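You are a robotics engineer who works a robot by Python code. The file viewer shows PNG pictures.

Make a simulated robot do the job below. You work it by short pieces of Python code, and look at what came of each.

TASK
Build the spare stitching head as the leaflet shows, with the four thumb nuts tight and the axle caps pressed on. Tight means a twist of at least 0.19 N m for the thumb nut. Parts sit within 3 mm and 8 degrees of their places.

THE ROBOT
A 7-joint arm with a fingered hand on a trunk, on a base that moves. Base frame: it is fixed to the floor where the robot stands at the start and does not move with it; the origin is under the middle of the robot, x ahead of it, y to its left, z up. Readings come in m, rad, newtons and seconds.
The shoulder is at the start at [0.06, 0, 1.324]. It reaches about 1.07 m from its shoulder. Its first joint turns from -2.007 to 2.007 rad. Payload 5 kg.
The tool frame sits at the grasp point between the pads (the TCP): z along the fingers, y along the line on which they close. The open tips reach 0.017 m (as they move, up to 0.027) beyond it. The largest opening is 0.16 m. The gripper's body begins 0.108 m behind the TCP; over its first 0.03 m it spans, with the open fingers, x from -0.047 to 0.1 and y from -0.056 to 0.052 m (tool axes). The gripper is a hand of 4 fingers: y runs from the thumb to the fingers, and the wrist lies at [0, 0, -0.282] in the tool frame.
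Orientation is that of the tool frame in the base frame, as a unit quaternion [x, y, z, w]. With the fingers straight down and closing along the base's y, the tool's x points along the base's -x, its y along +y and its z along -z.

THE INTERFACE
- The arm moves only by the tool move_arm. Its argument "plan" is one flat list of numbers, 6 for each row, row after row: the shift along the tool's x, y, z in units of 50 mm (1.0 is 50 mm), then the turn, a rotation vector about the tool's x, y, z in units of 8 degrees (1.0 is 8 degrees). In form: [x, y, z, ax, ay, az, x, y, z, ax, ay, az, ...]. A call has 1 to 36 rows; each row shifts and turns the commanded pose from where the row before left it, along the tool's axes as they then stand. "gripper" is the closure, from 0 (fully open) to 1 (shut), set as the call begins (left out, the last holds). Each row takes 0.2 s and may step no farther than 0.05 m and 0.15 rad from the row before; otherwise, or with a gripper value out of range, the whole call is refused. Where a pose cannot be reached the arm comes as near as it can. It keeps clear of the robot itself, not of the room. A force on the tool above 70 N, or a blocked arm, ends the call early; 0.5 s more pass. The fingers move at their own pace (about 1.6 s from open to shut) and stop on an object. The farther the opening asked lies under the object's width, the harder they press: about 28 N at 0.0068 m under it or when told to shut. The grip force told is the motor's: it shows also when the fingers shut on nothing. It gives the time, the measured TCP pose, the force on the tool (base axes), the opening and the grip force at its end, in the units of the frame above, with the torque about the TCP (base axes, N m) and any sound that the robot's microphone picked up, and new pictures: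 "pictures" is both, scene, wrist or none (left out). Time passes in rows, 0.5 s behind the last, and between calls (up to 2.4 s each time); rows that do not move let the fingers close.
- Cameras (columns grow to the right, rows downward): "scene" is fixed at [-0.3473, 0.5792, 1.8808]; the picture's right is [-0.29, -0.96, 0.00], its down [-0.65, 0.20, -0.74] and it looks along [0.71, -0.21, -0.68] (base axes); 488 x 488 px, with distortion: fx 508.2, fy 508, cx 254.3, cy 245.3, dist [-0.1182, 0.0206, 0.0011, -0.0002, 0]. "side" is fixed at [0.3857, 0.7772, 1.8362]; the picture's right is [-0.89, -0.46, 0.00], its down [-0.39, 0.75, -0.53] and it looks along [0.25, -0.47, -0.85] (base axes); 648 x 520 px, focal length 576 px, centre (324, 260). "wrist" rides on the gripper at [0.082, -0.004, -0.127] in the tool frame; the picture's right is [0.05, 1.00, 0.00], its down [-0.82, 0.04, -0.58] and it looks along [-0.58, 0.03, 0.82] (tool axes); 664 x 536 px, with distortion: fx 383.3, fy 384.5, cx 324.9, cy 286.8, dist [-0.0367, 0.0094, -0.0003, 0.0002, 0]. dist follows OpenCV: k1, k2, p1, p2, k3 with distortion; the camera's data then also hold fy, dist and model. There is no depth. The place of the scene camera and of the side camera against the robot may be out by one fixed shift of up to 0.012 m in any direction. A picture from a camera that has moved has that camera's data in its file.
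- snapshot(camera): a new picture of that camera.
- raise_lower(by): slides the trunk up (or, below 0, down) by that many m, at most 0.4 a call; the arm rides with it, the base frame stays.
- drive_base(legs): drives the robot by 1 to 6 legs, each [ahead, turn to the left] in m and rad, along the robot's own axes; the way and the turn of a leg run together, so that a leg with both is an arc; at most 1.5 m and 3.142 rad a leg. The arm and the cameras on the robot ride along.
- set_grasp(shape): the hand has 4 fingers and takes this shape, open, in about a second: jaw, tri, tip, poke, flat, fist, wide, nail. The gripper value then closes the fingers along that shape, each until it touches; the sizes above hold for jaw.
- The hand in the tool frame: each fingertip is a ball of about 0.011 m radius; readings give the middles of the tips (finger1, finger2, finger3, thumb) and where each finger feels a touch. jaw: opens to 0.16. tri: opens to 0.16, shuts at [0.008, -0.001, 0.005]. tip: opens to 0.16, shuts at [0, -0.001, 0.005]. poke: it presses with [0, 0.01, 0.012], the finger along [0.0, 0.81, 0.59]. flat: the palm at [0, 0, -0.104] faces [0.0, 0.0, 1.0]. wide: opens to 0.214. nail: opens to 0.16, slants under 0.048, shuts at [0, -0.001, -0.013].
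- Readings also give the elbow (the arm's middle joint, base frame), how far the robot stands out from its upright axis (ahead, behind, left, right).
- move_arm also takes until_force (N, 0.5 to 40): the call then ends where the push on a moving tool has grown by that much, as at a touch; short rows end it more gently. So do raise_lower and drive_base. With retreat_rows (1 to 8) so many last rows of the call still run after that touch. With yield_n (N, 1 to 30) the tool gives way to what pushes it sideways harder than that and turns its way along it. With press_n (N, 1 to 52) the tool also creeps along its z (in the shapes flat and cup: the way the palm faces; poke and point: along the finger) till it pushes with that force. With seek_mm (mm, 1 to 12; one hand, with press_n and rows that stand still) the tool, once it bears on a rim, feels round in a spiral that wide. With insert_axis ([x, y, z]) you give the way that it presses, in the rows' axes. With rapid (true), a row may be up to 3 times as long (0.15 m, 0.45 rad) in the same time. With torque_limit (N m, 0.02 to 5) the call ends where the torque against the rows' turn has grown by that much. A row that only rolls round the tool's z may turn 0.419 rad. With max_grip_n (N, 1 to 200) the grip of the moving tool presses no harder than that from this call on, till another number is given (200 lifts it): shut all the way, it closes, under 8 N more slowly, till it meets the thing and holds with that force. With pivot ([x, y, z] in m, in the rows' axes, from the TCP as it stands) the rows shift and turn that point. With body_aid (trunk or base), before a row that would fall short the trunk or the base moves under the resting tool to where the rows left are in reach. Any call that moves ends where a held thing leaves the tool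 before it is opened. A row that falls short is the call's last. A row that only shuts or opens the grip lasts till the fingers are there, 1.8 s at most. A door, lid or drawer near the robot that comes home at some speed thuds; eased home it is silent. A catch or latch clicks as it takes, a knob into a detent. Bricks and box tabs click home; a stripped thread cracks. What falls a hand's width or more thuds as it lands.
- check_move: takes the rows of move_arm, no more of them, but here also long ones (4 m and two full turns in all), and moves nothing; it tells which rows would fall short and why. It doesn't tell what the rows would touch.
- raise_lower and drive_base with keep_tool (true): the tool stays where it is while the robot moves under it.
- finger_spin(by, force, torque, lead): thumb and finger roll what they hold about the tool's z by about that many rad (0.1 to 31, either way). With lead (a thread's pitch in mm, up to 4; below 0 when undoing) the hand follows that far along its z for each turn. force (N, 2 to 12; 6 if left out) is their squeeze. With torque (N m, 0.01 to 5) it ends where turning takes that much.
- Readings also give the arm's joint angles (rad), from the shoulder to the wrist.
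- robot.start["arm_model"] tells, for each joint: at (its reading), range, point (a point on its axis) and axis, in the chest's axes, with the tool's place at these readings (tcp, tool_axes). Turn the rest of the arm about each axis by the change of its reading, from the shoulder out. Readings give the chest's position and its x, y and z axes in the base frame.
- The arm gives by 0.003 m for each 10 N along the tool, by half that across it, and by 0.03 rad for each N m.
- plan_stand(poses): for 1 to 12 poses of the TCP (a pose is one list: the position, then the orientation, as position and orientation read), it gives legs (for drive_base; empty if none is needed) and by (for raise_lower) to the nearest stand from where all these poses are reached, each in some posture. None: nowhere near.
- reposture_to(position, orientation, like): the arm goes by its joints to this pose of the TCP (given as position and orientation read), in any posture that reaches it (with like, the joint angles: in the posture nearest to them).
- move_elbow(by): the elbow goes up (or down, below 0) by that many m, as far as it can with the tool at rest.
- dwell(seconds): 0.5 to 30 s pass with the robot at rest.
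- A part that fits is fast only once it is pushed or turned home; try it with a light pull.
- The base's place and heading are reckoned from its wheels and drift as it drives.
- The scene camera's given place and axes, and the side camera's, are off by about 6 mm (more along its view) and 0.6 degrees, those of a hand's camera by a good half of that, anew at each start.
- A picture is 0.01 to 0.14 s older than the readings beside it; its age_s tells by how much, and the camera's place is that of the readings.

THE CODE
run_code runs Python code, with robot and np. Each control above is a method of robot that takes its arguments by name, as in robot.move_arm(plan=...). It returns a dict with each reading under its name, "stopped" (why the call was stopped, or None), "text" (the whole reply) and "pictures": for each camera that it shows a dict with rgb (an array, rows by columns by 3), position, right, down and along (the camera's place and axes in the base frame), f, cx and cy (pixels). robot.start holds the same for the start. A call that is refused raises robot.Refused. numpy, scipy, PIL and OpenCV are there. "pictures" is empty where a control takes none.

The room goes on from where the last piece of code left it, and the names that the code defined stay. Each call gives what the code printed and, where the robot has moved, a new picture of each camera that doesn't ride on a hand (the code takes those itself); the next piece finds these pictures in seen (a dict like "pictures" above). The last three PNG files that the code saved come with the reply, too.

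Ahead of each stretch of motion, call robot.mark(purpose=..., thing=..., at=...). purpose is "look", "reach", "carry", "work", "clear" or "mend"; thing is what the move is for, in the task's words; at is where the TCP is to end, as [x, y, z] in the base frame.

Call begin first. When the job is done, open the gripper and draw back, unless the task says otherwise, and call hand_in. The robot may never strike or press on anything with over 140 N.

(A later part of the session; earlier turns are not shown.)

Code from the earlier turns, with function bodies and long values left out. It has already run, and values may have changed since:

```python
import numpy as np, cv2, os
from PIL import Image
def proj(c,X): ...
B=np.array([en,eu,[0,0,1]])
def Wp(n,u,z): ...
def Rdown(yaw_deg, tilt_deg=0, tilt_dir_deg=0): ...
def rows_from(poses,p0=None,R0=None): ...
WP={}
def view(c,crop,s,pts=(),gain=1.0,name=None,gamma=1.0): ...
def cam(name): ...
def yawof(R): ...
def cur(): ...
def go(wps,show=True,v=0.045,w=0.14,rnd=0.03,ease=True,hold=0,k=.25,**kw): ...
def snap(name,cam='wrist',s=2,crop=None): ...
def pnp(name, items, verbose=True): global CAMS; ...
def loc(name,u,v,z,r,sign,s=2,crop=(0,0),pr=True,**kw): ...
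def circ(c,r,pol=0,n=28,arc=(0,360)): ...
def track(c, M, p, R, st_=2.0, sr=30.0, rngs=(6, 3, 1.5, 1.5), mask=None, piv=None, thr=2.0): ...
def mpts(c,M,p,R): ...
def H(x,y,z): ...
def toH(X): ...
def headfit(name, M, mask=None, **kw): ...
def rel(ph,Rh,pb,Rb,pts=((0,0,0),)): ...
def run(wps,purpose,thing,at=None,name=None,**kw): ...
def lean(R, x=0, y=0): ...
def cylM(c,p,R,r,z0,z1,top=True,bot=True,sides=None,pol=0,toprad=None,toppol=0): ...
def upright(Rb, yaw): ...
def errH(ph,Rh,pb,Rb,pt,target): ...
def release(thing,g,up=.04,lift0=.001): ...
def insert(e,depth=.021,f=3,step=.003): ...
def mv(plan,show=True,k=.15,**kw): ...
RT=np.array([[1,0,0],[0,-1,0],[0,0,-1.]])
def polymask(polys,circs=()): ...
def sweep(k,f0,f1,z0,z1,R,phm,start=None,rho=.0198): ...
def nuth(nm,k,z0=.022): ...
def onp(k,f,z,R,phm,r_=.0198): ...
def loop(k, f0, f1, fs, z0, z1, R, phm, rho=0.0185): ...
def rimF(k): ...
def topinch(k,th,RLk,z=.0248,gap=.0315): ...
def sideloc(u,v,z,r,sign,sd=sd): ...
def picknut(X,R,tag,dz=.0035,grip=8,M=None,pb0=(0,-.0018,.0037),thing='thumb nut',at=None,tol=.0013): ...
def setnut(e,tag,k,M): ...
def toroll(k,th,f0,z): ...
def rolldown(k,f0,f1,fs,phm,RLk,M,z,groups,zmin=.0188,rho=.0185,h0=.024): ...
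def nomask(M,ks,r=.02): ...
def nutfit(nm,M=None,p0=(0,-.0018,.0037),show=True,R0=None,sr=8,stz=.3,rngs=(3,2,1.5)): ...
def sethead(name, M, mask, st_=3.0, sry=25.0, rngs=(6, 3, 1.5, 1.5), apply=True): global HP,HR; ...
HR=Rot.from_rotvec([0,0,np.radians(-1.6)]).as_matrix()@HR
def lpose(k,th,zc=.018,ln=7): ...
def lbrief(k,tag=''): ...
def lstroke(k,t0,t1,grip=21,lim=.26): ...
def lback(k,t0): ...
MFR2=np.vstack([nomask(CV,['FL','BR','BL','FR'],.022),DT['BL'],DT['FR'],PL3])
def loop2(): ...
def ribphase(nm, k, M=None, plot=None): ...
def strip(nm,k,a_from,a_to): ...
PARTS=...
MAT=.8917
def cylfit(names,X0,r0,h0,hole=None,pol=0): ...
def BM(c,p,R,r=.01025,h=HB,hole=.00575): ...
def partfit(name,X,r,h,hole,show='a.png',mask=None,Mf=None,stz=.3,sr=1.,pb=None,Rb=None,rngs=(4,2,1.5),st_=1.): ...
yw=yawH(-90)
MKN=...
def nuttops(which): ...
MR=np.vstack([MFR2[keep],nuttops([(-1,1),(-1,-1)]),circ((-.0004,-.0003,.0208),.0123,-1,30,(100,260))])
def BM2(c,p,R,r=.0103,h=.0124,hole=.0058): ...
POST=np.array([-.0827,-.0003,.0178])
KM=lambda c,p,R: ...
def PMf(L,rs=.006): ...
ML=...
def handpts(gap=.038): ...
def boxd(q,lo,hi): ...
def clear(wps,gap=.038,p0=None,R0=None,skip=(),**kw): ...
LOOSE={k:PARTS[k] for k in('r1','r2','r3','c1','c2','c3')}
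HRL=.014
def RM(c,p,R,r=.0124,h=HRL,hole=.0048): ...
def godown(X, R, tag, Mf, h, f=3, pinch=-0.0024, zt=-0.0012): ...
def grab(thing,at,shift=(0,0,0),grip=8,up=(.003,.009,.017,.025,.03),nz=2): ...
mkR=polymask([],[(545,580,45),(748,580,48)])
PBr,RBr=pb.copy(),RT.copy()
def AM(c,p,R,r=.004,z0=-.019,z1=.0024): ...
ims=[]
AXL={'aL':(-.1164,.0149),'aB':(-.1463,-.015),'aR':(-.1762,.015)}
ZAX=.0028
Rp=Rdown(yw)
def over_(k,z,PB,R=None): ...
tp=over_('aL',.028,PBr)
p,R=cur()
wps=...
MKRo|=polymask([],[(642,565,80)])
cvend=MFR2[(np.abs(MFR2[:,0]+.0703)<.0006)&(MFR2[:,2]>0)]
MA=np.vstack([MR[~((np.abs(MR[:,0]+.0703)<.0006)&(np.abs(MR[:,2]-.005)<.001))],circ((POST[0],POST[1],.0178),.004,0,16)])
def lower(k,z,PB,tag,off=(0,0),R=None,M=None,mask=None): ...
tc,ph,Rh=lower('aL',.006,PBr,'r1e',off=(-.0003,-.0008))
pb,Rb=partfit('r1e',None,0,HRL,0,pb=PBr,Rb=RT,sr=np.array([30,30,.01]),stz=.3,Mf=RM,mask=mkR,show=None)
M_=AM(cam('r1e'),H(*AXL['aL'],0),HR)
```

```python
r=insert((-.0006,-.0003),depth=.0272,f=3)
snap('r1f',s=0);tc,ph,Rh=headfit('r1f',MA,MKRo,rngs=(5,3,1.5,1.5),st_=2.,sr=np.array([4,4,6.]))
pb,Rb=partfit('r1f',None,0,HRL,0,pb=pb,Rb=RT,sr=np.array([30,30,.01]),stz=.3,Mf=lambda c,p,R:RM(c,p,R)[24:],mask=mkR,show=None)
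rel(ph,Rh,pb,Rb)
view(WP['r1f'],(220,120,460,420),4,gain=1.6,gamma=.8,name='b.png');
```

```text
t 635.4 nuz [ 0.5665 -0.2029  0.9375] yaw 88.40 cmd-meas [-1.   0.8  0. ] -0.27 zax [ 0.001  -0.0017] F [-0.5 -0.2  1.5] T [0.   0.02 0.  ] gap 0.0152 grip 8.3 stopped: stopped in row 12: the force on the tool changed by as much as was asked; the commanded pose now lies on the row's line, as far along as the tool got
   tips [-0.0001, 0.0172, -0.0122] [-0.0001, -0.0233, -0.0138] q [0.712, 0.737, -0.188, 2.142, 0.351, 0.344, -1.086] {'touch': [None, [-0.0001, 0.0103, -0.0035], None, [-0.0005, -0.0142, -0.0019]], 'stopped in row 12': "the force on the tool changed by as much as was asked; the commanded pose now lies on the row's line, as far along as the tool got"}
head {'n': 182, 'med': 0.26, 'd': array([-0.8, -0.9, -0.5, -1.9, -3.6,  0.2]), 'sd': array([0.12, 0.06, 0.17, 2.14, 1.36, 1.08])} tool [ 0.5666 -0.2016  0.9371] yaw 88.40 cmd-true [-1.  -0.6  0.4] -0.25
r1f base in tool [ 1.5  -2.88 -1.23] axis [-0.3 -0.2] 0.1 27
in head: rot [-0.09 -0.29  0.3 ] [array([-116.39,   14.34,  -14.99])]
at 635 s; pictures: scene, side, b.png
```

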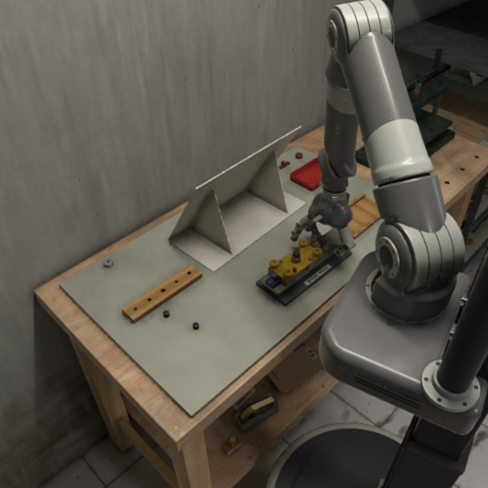

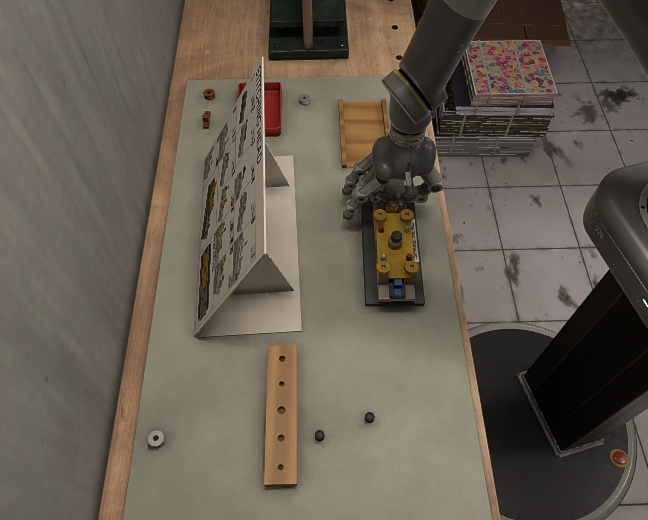

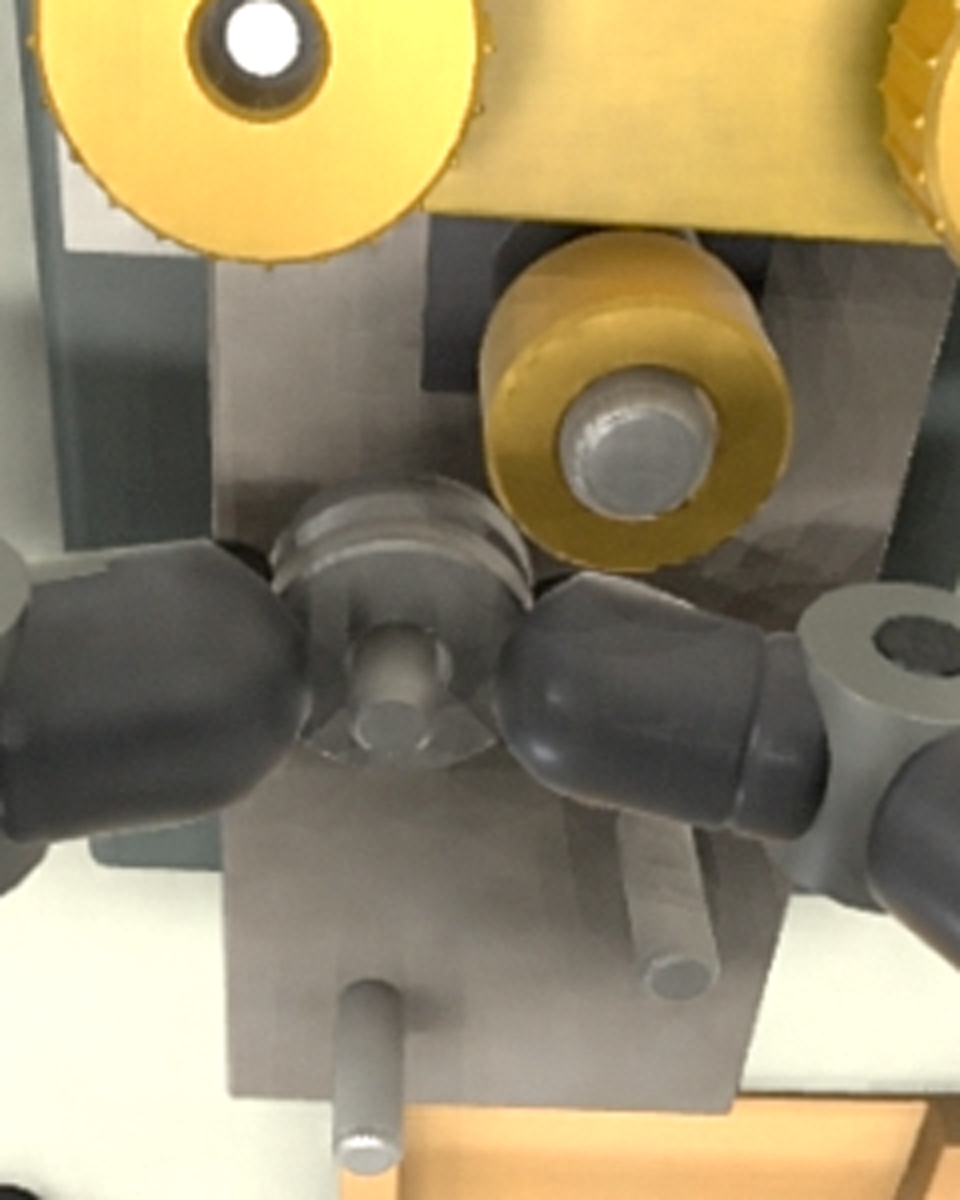

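```python
p,R=cur()
r=mv(rows_from([(p-[0,0,z],R) for z in(.0012,.0024,.0036,.0048,.0056)]),until_force=3.5,k=.3)
snap('r1g',s=0);tc,ph,Rh=headfit('r1g',MA,MKRo,rngs=(5,3,1.5,1.5),st_=2.,sr=np.array([4,4,6.]))
pb,Rb=partfit('r1g',None,0,HRL,0,pb=pb,Rb=RT,sr=np.array([30,30,.01]),stz=.3,Mf=lambda c,p,R:RM(c,p,R)[24:],mask=mkR,show=None)
rel(ph,Rh,pb,Rb)
view(WP['r1g'],(220,120,460,420),4,gain=1.6,gamma=.8,name='b.png');
```

```text
t 636.4 nuz [ 0.5662 -0.2026  0.9374] yaw 88.40 cmd-meas [-0.6  0.4  0. ] -0.24 zax [ 0.001  -0.0017] F [-0.7 -0.6  0.1] T [-0.05  0.04  0.  ] gap 0.0153 grip 8.5 stopped: stopped in row 3: the force on the tool changed by as much as was asked; the commanded pose now lies on the row's line, as far along as the tool got
   tips [-0.0001, 0.0172, -0.0122] [-0.0001, -0.0233, -0.0138] q [0.712, 0.737, -0.188, 2.143, 0.351, 0.342, -1.086] {'touch': [None, [0.0001, 0.0109, -0.0036], None, [0.0008, -0.0147, -0.0014]], 'stopped in row 3': "the force on the tool changed by as much as was asked; the commanded pose now lies on the row's line, as far along as the tool got"}
head {'n': 182, 'med': 0.25, 'd': array([-0.6, -0.9, -0.6, -0.7, -3.5,  0.2]), 'sd': array([0.12, 0.06, 0.17, 2.21, 1.3 , 1.06])} tool [ 0.5663 -0.2014  0.937 ] yaw 88.40 cmd-true [-0.6 -0.8  0.4] -0.22
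r1g base in tool [ 1.5  -2.86 -1.24] axis [-0.6  0.1] 0.12 26
in head: rot [ 0.12 -0.53  0.3 ] [array([-116.26,   14.64,  -15.16])]
at 636 s; pictures: scene, side, b.png
```

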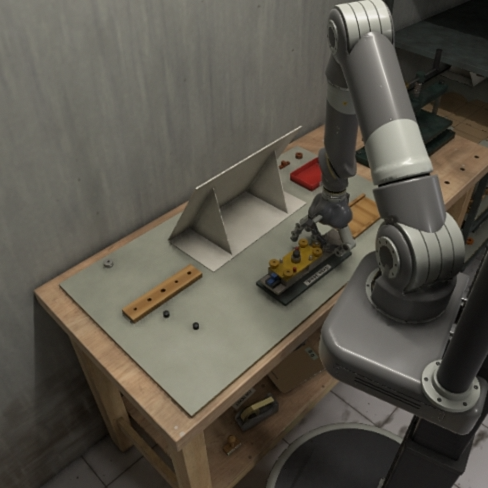

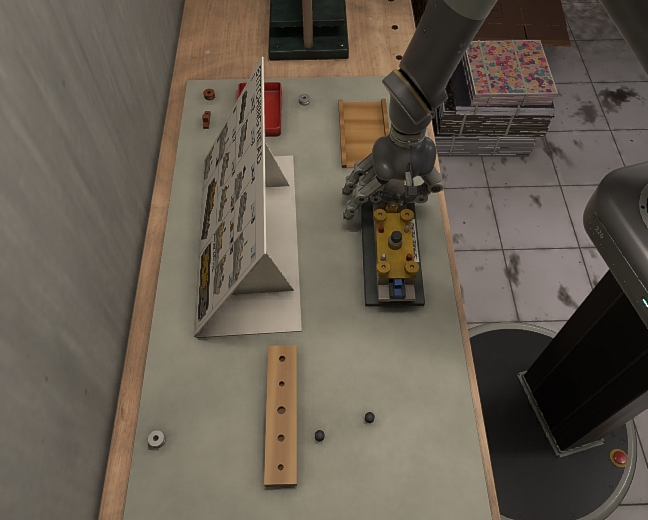

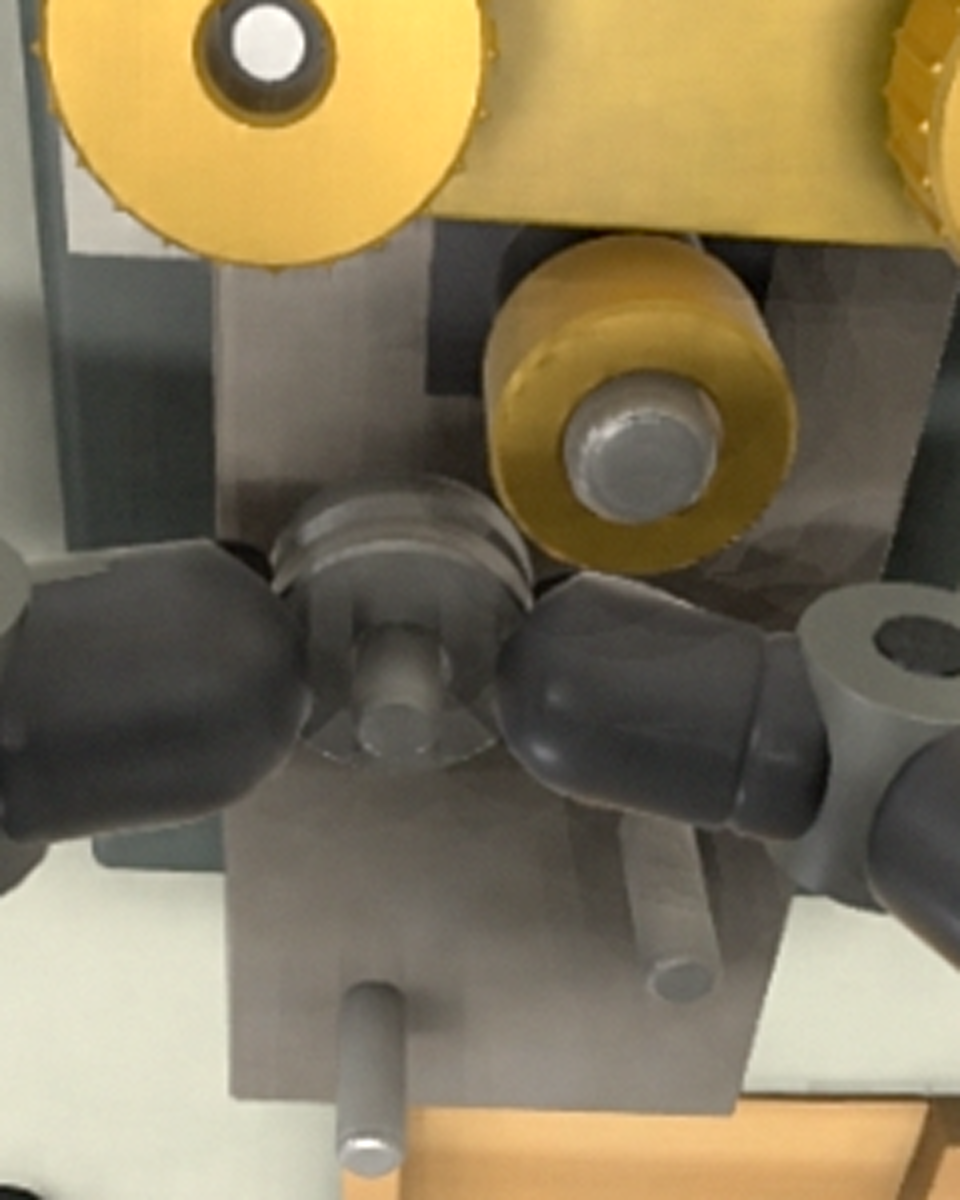

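```python
c=cam('r1g')
for z0 in(-.021,-.020,-.019,-.018,-.016):
    p0=H(*AXL['aL'],z0);M=RM(c,p0,HR)[24:]
    p_,R_,i=track(c,M,p0,HR,st_=np.array([2,2,.01]),sr=.01,rngs=(2.5,1.5,1.2),mask=mkR);print(z0,np.round(toH(p_)*1000,2),i['med'],i['n'])
p0=H(*AXL['aL'],-.019);M=RM(c,p0,HR)
view(WP['r1g'],(270,220,370,330),8,[(mpts(c,M,p0,HR),(255,0,0)),(mpts(c,circ((0,0,ZAX),.003,0,14),H(*AXL['aL'],0),HR),(0,255,0))],gain=2,gamma=.8,name='b.png');
```

```text
-0.021 [-116.64   14.74  -21.  ] 0.37 34
-0.02 [-116.8    14.17  -20.  ] 0.26 36
-0.019 [-116.16   14.32  -19.  ] 0.2 33
-0.018 [-115.6    14.49  -18.  ] 0.31 33
-0.016 [-116.77   14.61  -16.  ] 0.16 24
at 636 s; pictures: b.png
```

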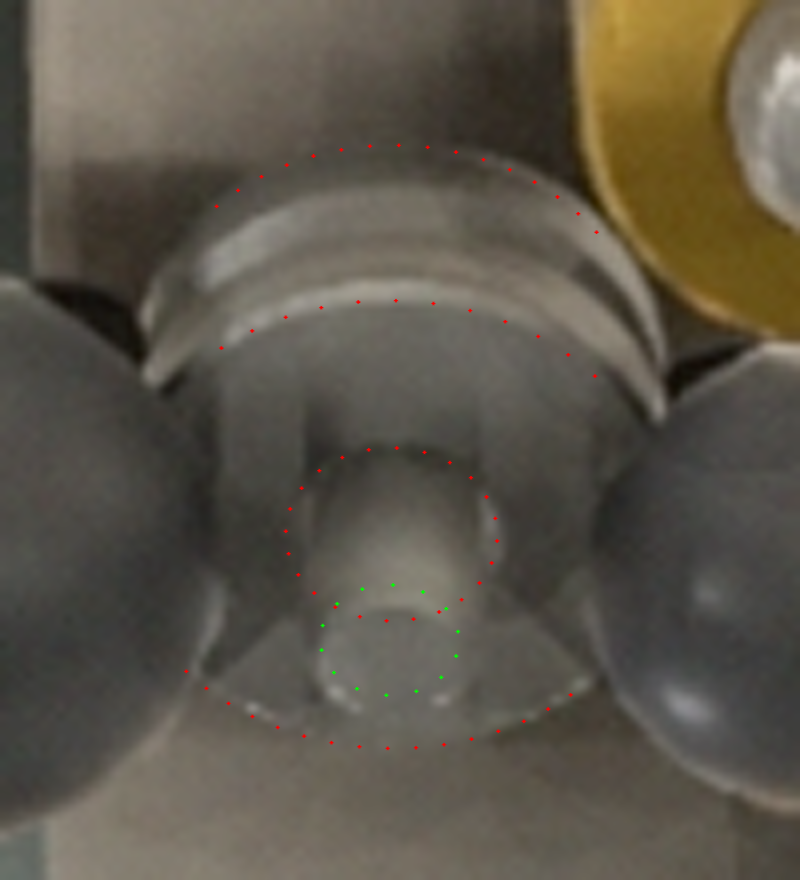

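```python
ZAX=.004
R2=lean(Rdown(180),x=-9,y=2.8);print(B@R2[:,2],B@R2[:,1])
def pinchpose(X,R,pin=-.0024,hb=.0125):
    # TCP for a part standing at X: ball centres over the part's axis
    return X+[0,0,hb]-R@[0,pin,-.0128]
X2=np.r_[PARTS['r2'][:2],MAT];g2=pinchpose(X2,R2);print(B@g2)
p,R=cur();p0=p+[0,0,.036]
wps2=[(Wp(.572,-.17,1.03),Rdown(92)),(Wp(.59,.0,1.04),Rdown(130)),(Wp(.66,.21,1.03),Rdown(172)),(Wp(.90,.235,.99),R2),(g2+[0,0,.055],R2),(g2+[0,0,.034],R2)]
clear(wps2+[(g2,R2)],p0=p0,R0=R,skip=('r2',),rnd=.05)
pl=rows_from([(p0,R)]+wps2+[(g2,R2)]);print(robot.check_move(plan=pl)['text'][:900])
hp=handpts();print(np.round((g2+hp[:,:3]@R2.T)[:10,2]-hp[:10,3]-MAT,4))
```

```text
[ 0.1564  0.0486 -0.9865] [-0.0038  0.9988  0.0486]
[0.995  0.24   0.8917]
{'head': 34, 'plug': 45, 'bush': 18}
every row is in reach
fingertips at the last pose, as now bent (base frame): [[0.675, 0.767, 0.887], [0.737, 0.713, 0.905], [0.726, 0.797, 0.898], [0.757, 0.678, 0.905]]
[ 0.0139 -0.0066  0.0394  0.0631  0.0902  0.0045 -0.016   0.03    0.0537  0.0809]
at 636 s; pictures: scene, side
```

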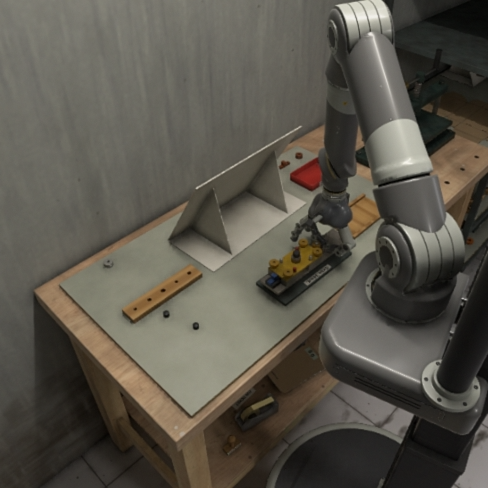

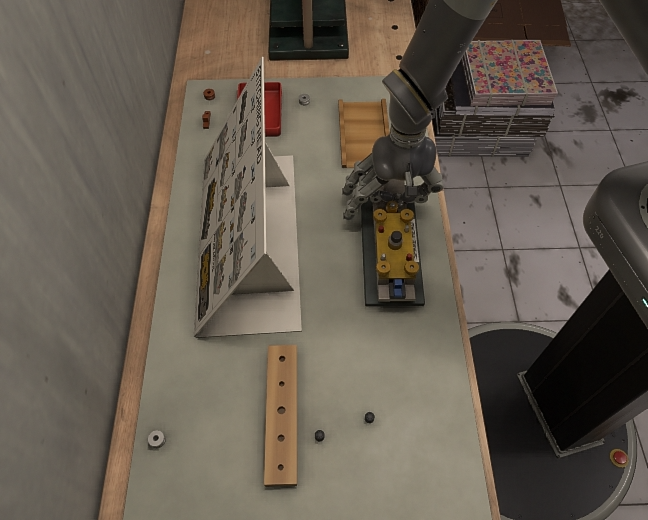

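```python
release('grey roller',1-.038/.16,up=.036,lift0=.0005)
snap('r1h',s=0)
r=run(wps2,'reach','grey roller',at=g2,name='r2a',rnd=.05)
print(r['fingertips'])
view(WP['r1h'],(240,120,440,360),4,gain=1.6,gamma=.8,name='b.png');
```

```text
t 643.5 nuz [0.9946 0.2417 0.9262] yaw 179.78 cmd-meas [ 0.4 -1.7 -0.5] 0.00 zax [0.1563 0.0537] F [ 0.3 -0.9  0.1] T [-0.    0.01  0.02] gap 0.0377 grip 0.0 stopped: None
   tips [-0.0003, 0.0285, -0.0124] [0.0004, -0.0317, -0.0136] q [0.04, 1.374, 0.077, 0.709, -0.353, 1.049, -1.6] 
[[0.0306, 0.1241, -0.0141], [-0.0003, 0.0285, -0.0124], [-0.0306, 0.124, -0.0139], [0.0004, -0.0317, -0.0136]]
at 644 s; pictures: scene, side, r2a.png, b.png
```

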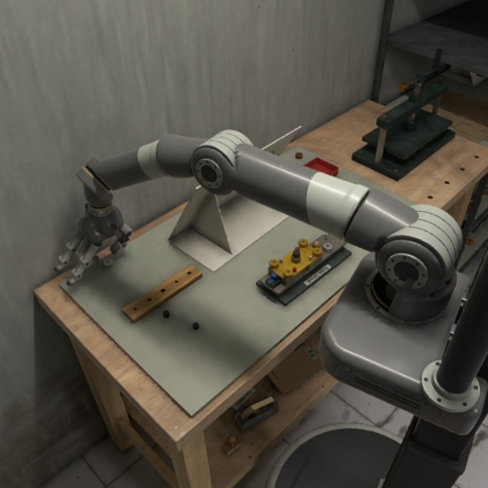

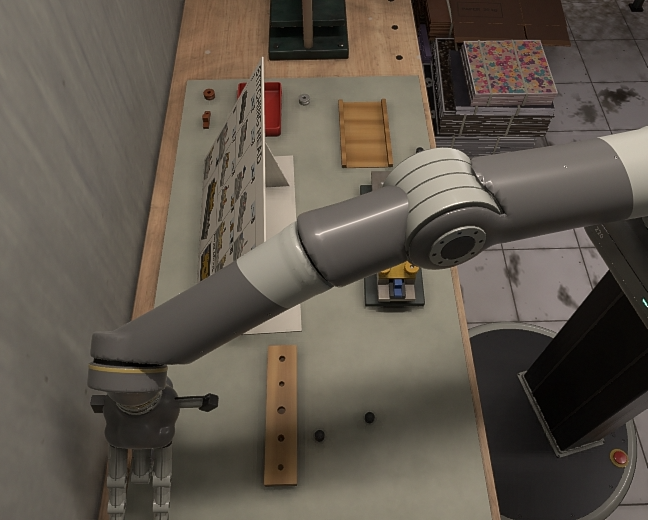

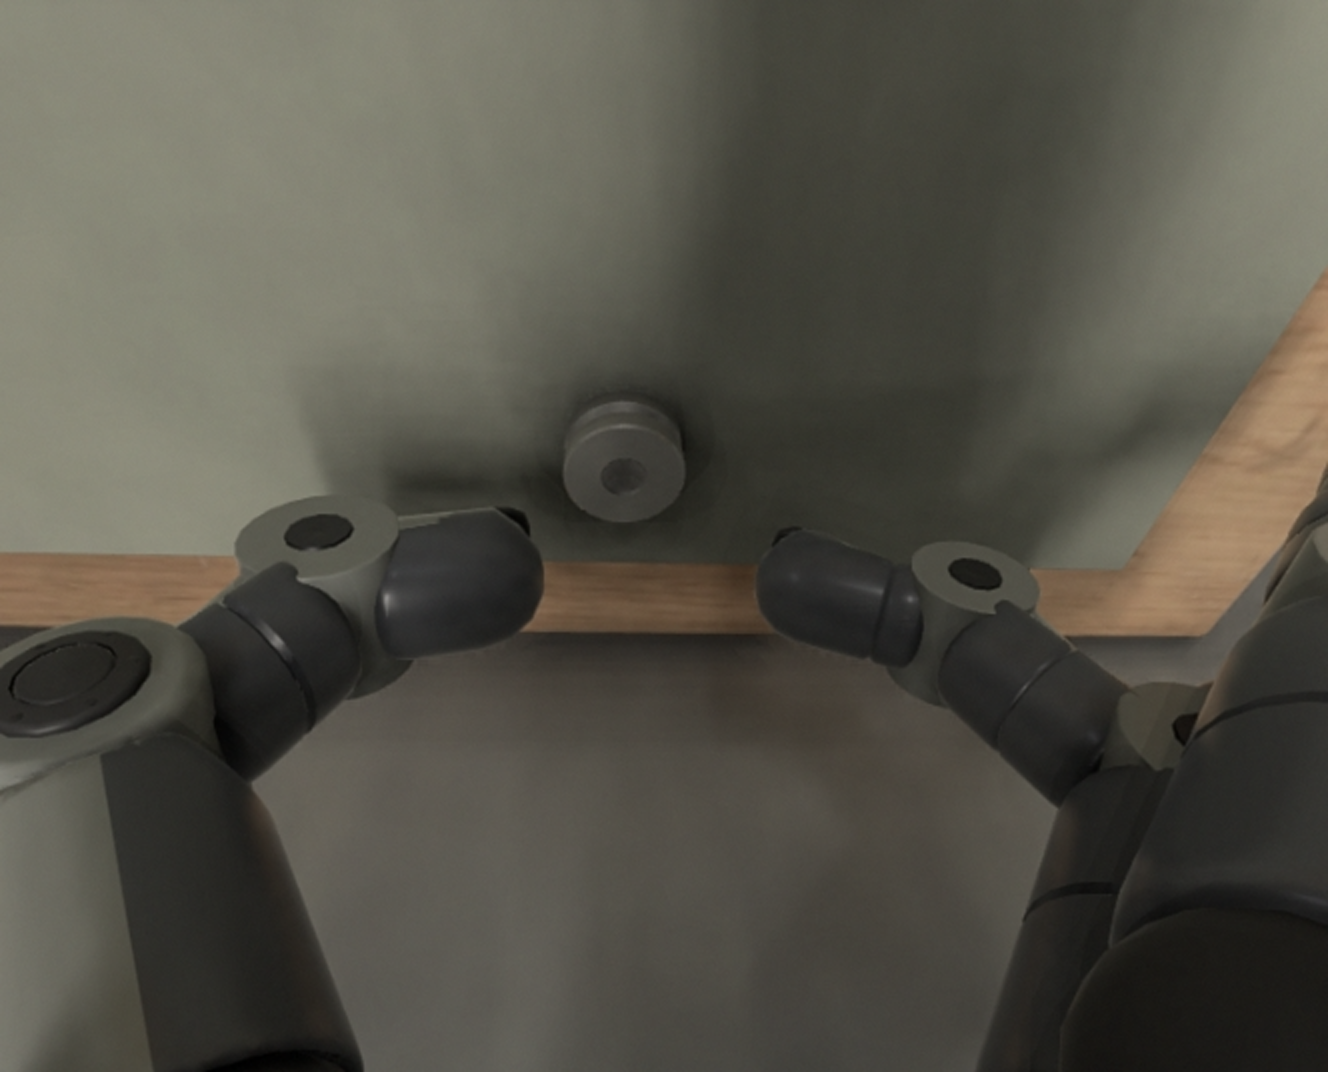

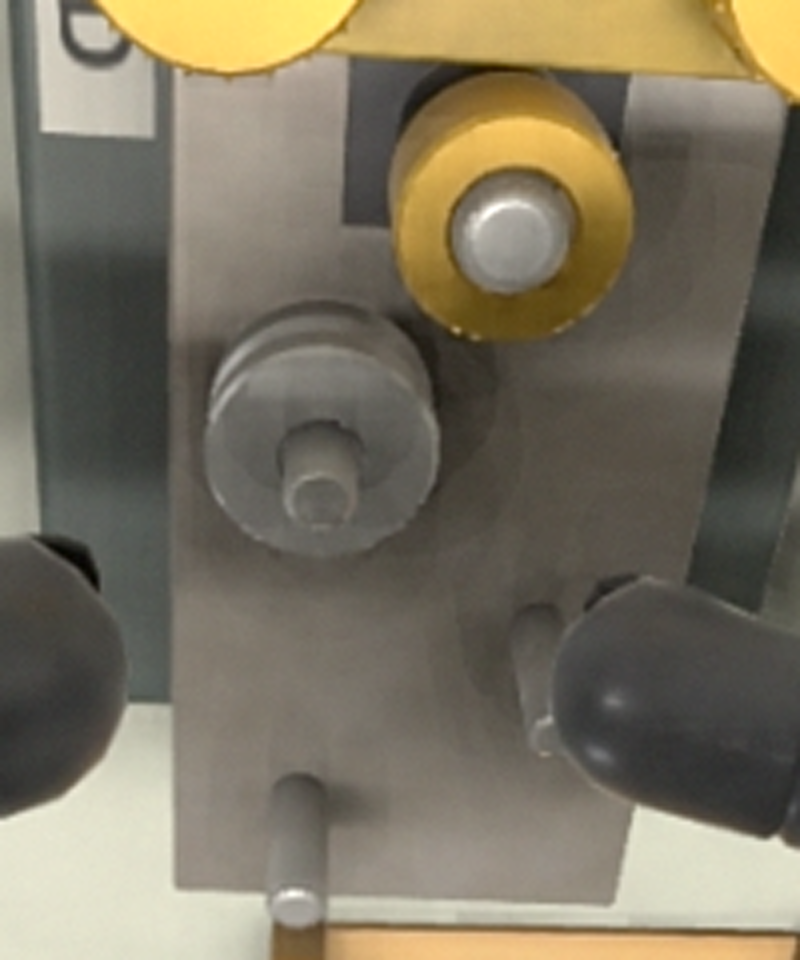

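```python
X2t=loc('r2a',624,476,MAT+HRL,.0048,0);X2o=loc('r2a',624,474,MAT+HRL,.0124,0,span=.12)
X2=np.r_[(X2t[:2]+X2o[:2])/2,MAT]
pb,Rb=partfit('r2a',X2,0,HRL,0,Mf=RM,stz=1.,show=None)
g2=pinchpose(X2,R2);p,R=cur()
go([(g2+[0,0,.007],R2)],v=.012,k=.15)
snap('r2b',s=0);pb,Rb=partfit('r2b',X2,0,HRL,0,Mf=RM,stz=1.)
print('at ball height',np.round((pb+Rb@[0,0,.0125])*1000,2),'target along the vertical',np.round((np.array([0,-.0024,-.0128])+Rb@[0,0,-.007])*1000,2))
```

```text
r2a [0.9931 0.2365 0.9057] d 9.93 err 0.04 moved 0.4px
r2a [0.9927 0.2365 0.9057] d 25.88 err 0.06 moved 0.6px
r2a base in tool [ 6.64 -7.3  32.96] axis [-8.9  3. ] 0.24 68
t 644.6 nuz [0.9956 0.241  0.9006] yaw 179.80 cmd-meas [-0.7 -1.4 -1.9] -0.02 zax [0.1588 0.0552] F [-0.2  0.2 -0.8] T [ 0.02  0.05 -0.01] gap 0.0377 grip 0.0 stopped: None
   tips [-0.0003, 0.0285, -0.0124] [0.0004, -0.0317, -0.0136] q [0.04, 1.433, 0.077, 0.656, -0.351, 1.037, -1.6] 
r2b base in tool [ 3.28 -5.08  7.47] axis [-9.   3.1] 0.19 67
at ball height [ 1.3  -4.41 -4.86] target along the vertical [ 1.11 -2.78 -5.9 ]
at 645 s; pictures: scene, side, a.png
```

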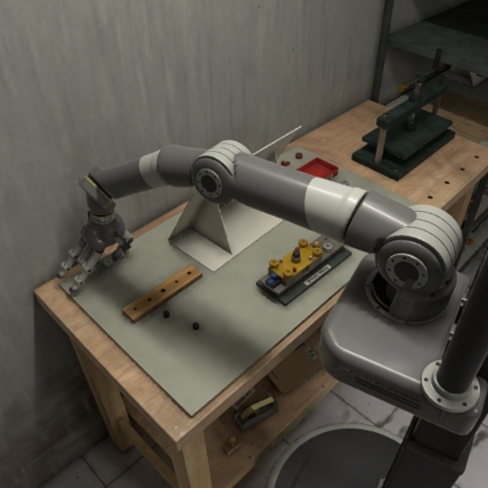

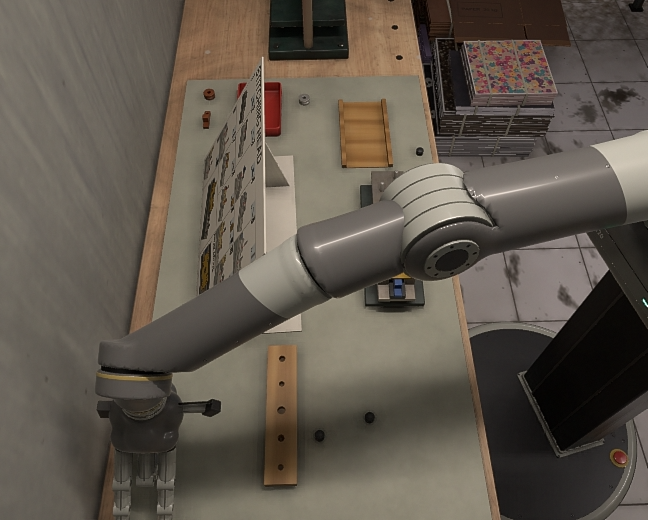

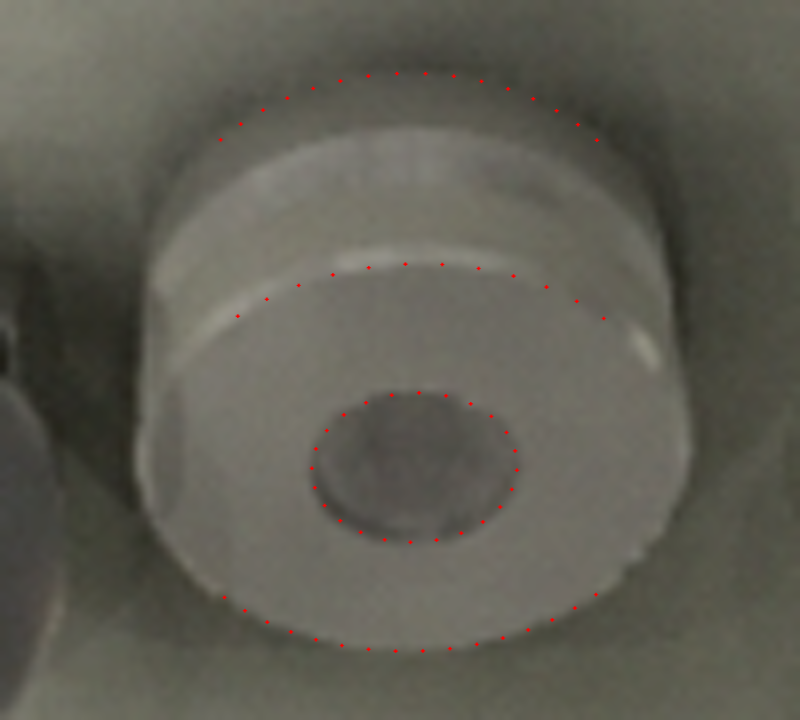

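```python
p,R=cur();p1=p+R@[0,-.001,0];p1[2]=p[2]
r=mv(rows_from([(p1-[0,0,z],R) for z in(.002,.0042,.006,.0074,.0086)]),until_force=3,k=.2)
snap('r2c',s=0);pb,Rb=partfit('r2c',X2,0,HRL,0,Mf=RM,stz=1.)
print('at ball height',np.round((pb+Rb@[0,0,.0125])*1000,2))
```

```text
t 645.9 nuz [0.9957 0.2379 0.8931] yaw 179.92 cmd-meas [-0.7  0.8 -2.7] -0.14 zax [0.1601 0.0529] F [0.9 0.2 1.9] T [-0.07  0.    0.01] gap 0.0379 grip 0.1 stopped: None
   tips [-0.0003, 0.0285, -0.0124] [0.0004, -0.0317, -0.0136] q [0.042, 1.449, 0.077, 0.644, -0.351, 1.031, -1.602] {'touch': [None, None, None, [0.0078, -0.0281, -0.0021]]}
r2c base in tool [ 2.66 -2.64  0.2 ] axis [-9.2  2.9] 0.15 68
at ball height [  0.66  -2.   -12.12]
at 646 s; pictures: scene, side, a.png
```

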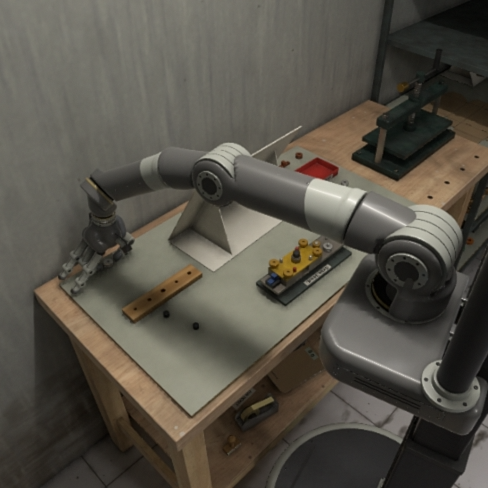

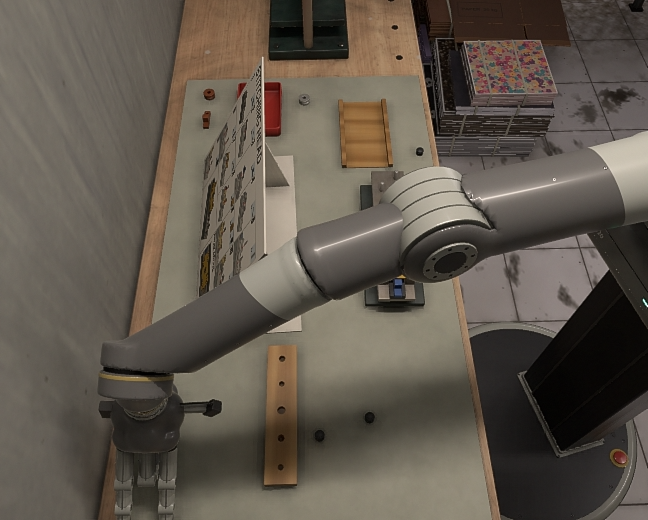

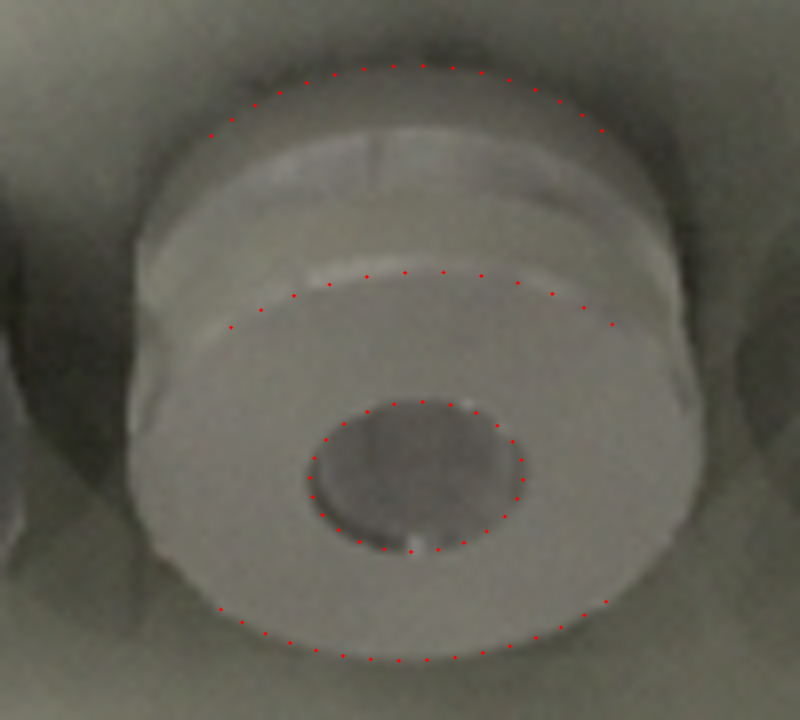

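```python
Rb0=Rb.copy();pb0=pb.copy()
r=grab('grey roller',H(*AXL['aB'],-.02),up=(.005,.012,.02,.028,.034),nz=3)
snap('r2d');pb,Rb=partfit('r2d',None,0,HRL,0,pb=pb0,Rb=Rb0,sr=np.array([40,40,.01]),stz=.8,Mf=RM,mask=mkR)
```

```text
gap 0.0189 grip 7.7 F [-0.9, 1.6, 3.0]
t 649.5 nuz [0.9955 0.2399 0.9236] yaw 179.80 cmd-meas [-0.3 -1.3  1.3] 0.01 zax [0.1553 0.0498] F [-1.2  0.7 -0.5] T [ 0.02 -0.    0.01] gap 0.0189 grip 8.4 stopped: None
   tips [0.0002, 0.0182, -0.0123] [-0.0013, -0.0244, -0.0136] q [0.04, 1.379, 0.075, 0.702, -0.356, 1.052, -1.602] {'touch': [None, [0.001, 0.0098, -0.0133], None, [-0.0016, -0.0141, -0.0145]]}
r2d base in tool [ 2.39 -3.17 -0.59] axis [-9.7  2. ] 0.15 65
at 650 s; pictures: scene, side, r2d.png, a.png
```

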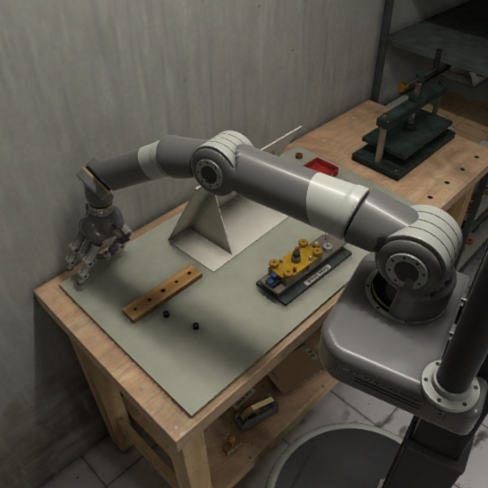

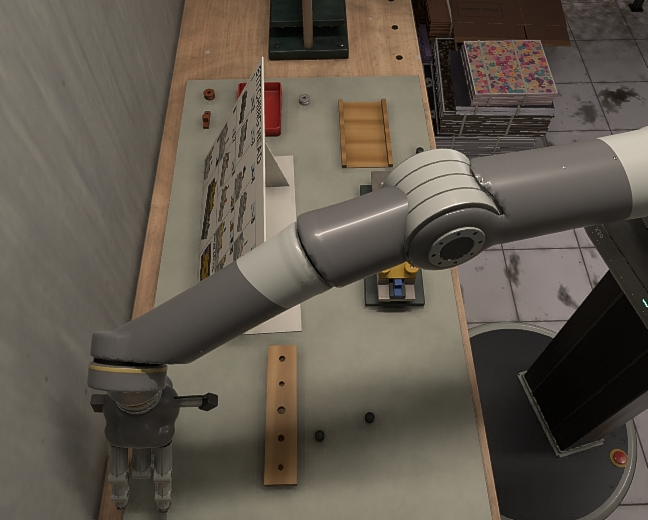

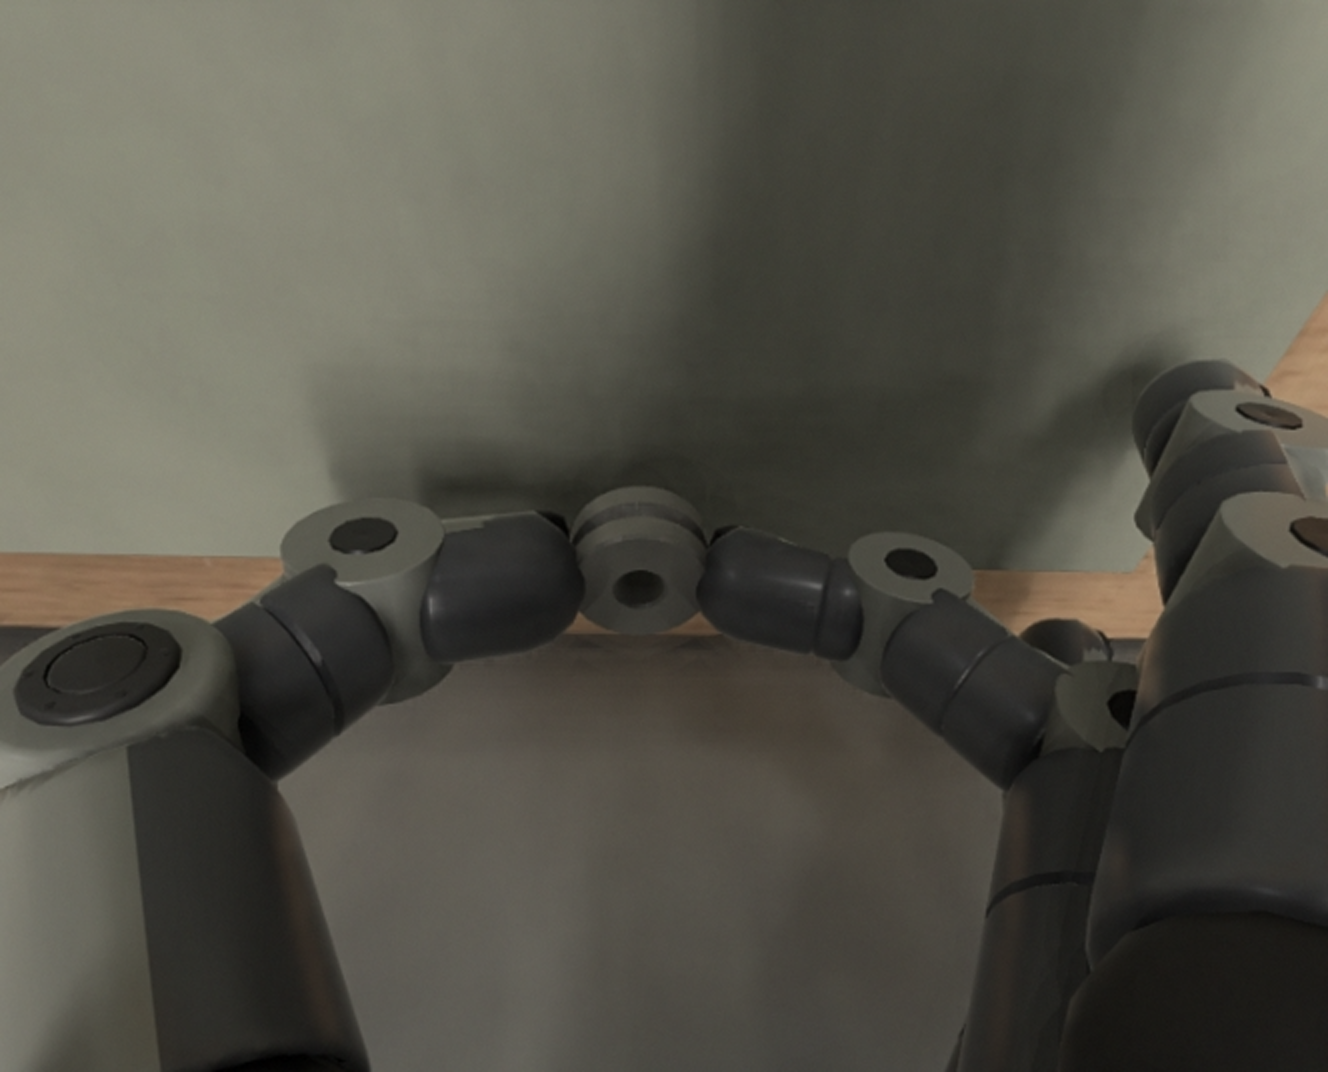

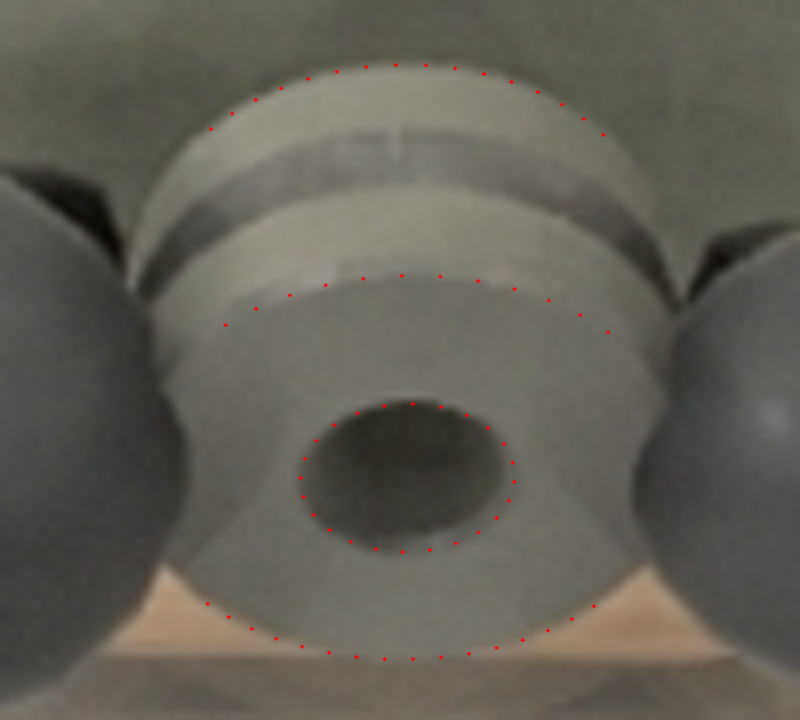

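```python
PBr,RBr=pb.copy(),Rb.copy();LOOSE.pop('r2',None)
Rr=upright(RBr,yw);print(B@Rr[:,2],yawof(Rr))
tp=over_('aB',.03,PBr,Rr);p,R=cur()
wps=[(p+[0,0,.03],R),(Wp(.90,.235,1.0),R),(Wp(.66,.21,1.04),upright(RBr,168)),(Wp(.595,0,1.045),upright(RBr,125)),(tp+Wp(0,.025,.045),Rr),(tp+[0,0,.012],Rr),(tp,Rr)]
clear(wps,gap=.022,rnd=.05)
r=run(wps,'carry','grey roller',at=over_('aB',-.019,PBr,Rr),name='r2e',rnd=.05)
tc,ph,Rh=headfit('r2e',MA,MKRo,rngs=(6,3,1.5,1.5),st_=2.,sr=np.array([4,4,6.]))
pb,Rb=partfit('r2e',None,0,HRL,0,pb=PBr,Rb=RBr,sr=np.array([30,30,.01]),stz=.3,Mf=RM,mask=mkR,show=None)
rel(ph,Rh,pb,Rb)
M_=AM(cam('r2e'),H(*AXL['aB'],0),HR,z1=ZAX)
view(WP['r2e'],(140,0,420,340),3,[(mpts(tc,MA,ph,Rh),(255,0,0)),(mpts(cam('r2e'),M_,H(*AXL['aB'],0),HR),(0,255,0))],gain=1.6,gamma=.8,name='a.png');
```

```text
[ 0.03   -0.1711 -0.9848] 87.91935282585449
{'leaflet': 50, 'wall': 38, 'plug': 47, 'bush': 40}
t 654.2 nuz [ 0.5945 -0.2323  0.9843] yaw 87.83 cmd-meas [ 0.8 -1.1 -1. ] 0.09 zax [ 0.0284 -0.169 ] F [-1.1  0.3  0.4] T [-0.03  0.02  0.  ] gap 0.0188 grip 8.0 stopped: None
   tips [0.0002, 0.0182, -0.0123] [-0.0005, -0.0235, -0.014] q [0.534, 0.656, -0.328, 2.147, 0.19, 0.3, -0.838] {'touch': [None, [0.0018, 0.0097, -0.0126], None, [-0.0004, -0.0137, -0.0145]]}
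head {'n': 135, 'med': 0.2, 'd': array([ 0.7, -0.4, -0.3, -1.2, -0.9,  2. ]), 'sd': array([0.07, 0.14, 0.34, 2.4 , 3.68, 1.78])} tool [ 0.5941 -0.2325  0.9834] yaw 87.95 cmd-true [ 0.9 -0.7  0.1] -0.06
r2e base in tool [ 2.16 -3.07 -0.61] axis [-7.4  2.1] 0.35 63
in head: rot [  3.42  -0.23 179.79] [array([-145.63,  -13.94,   30.17])]
at 654 s; pictures: scene, side, r2e.png, a.png
```

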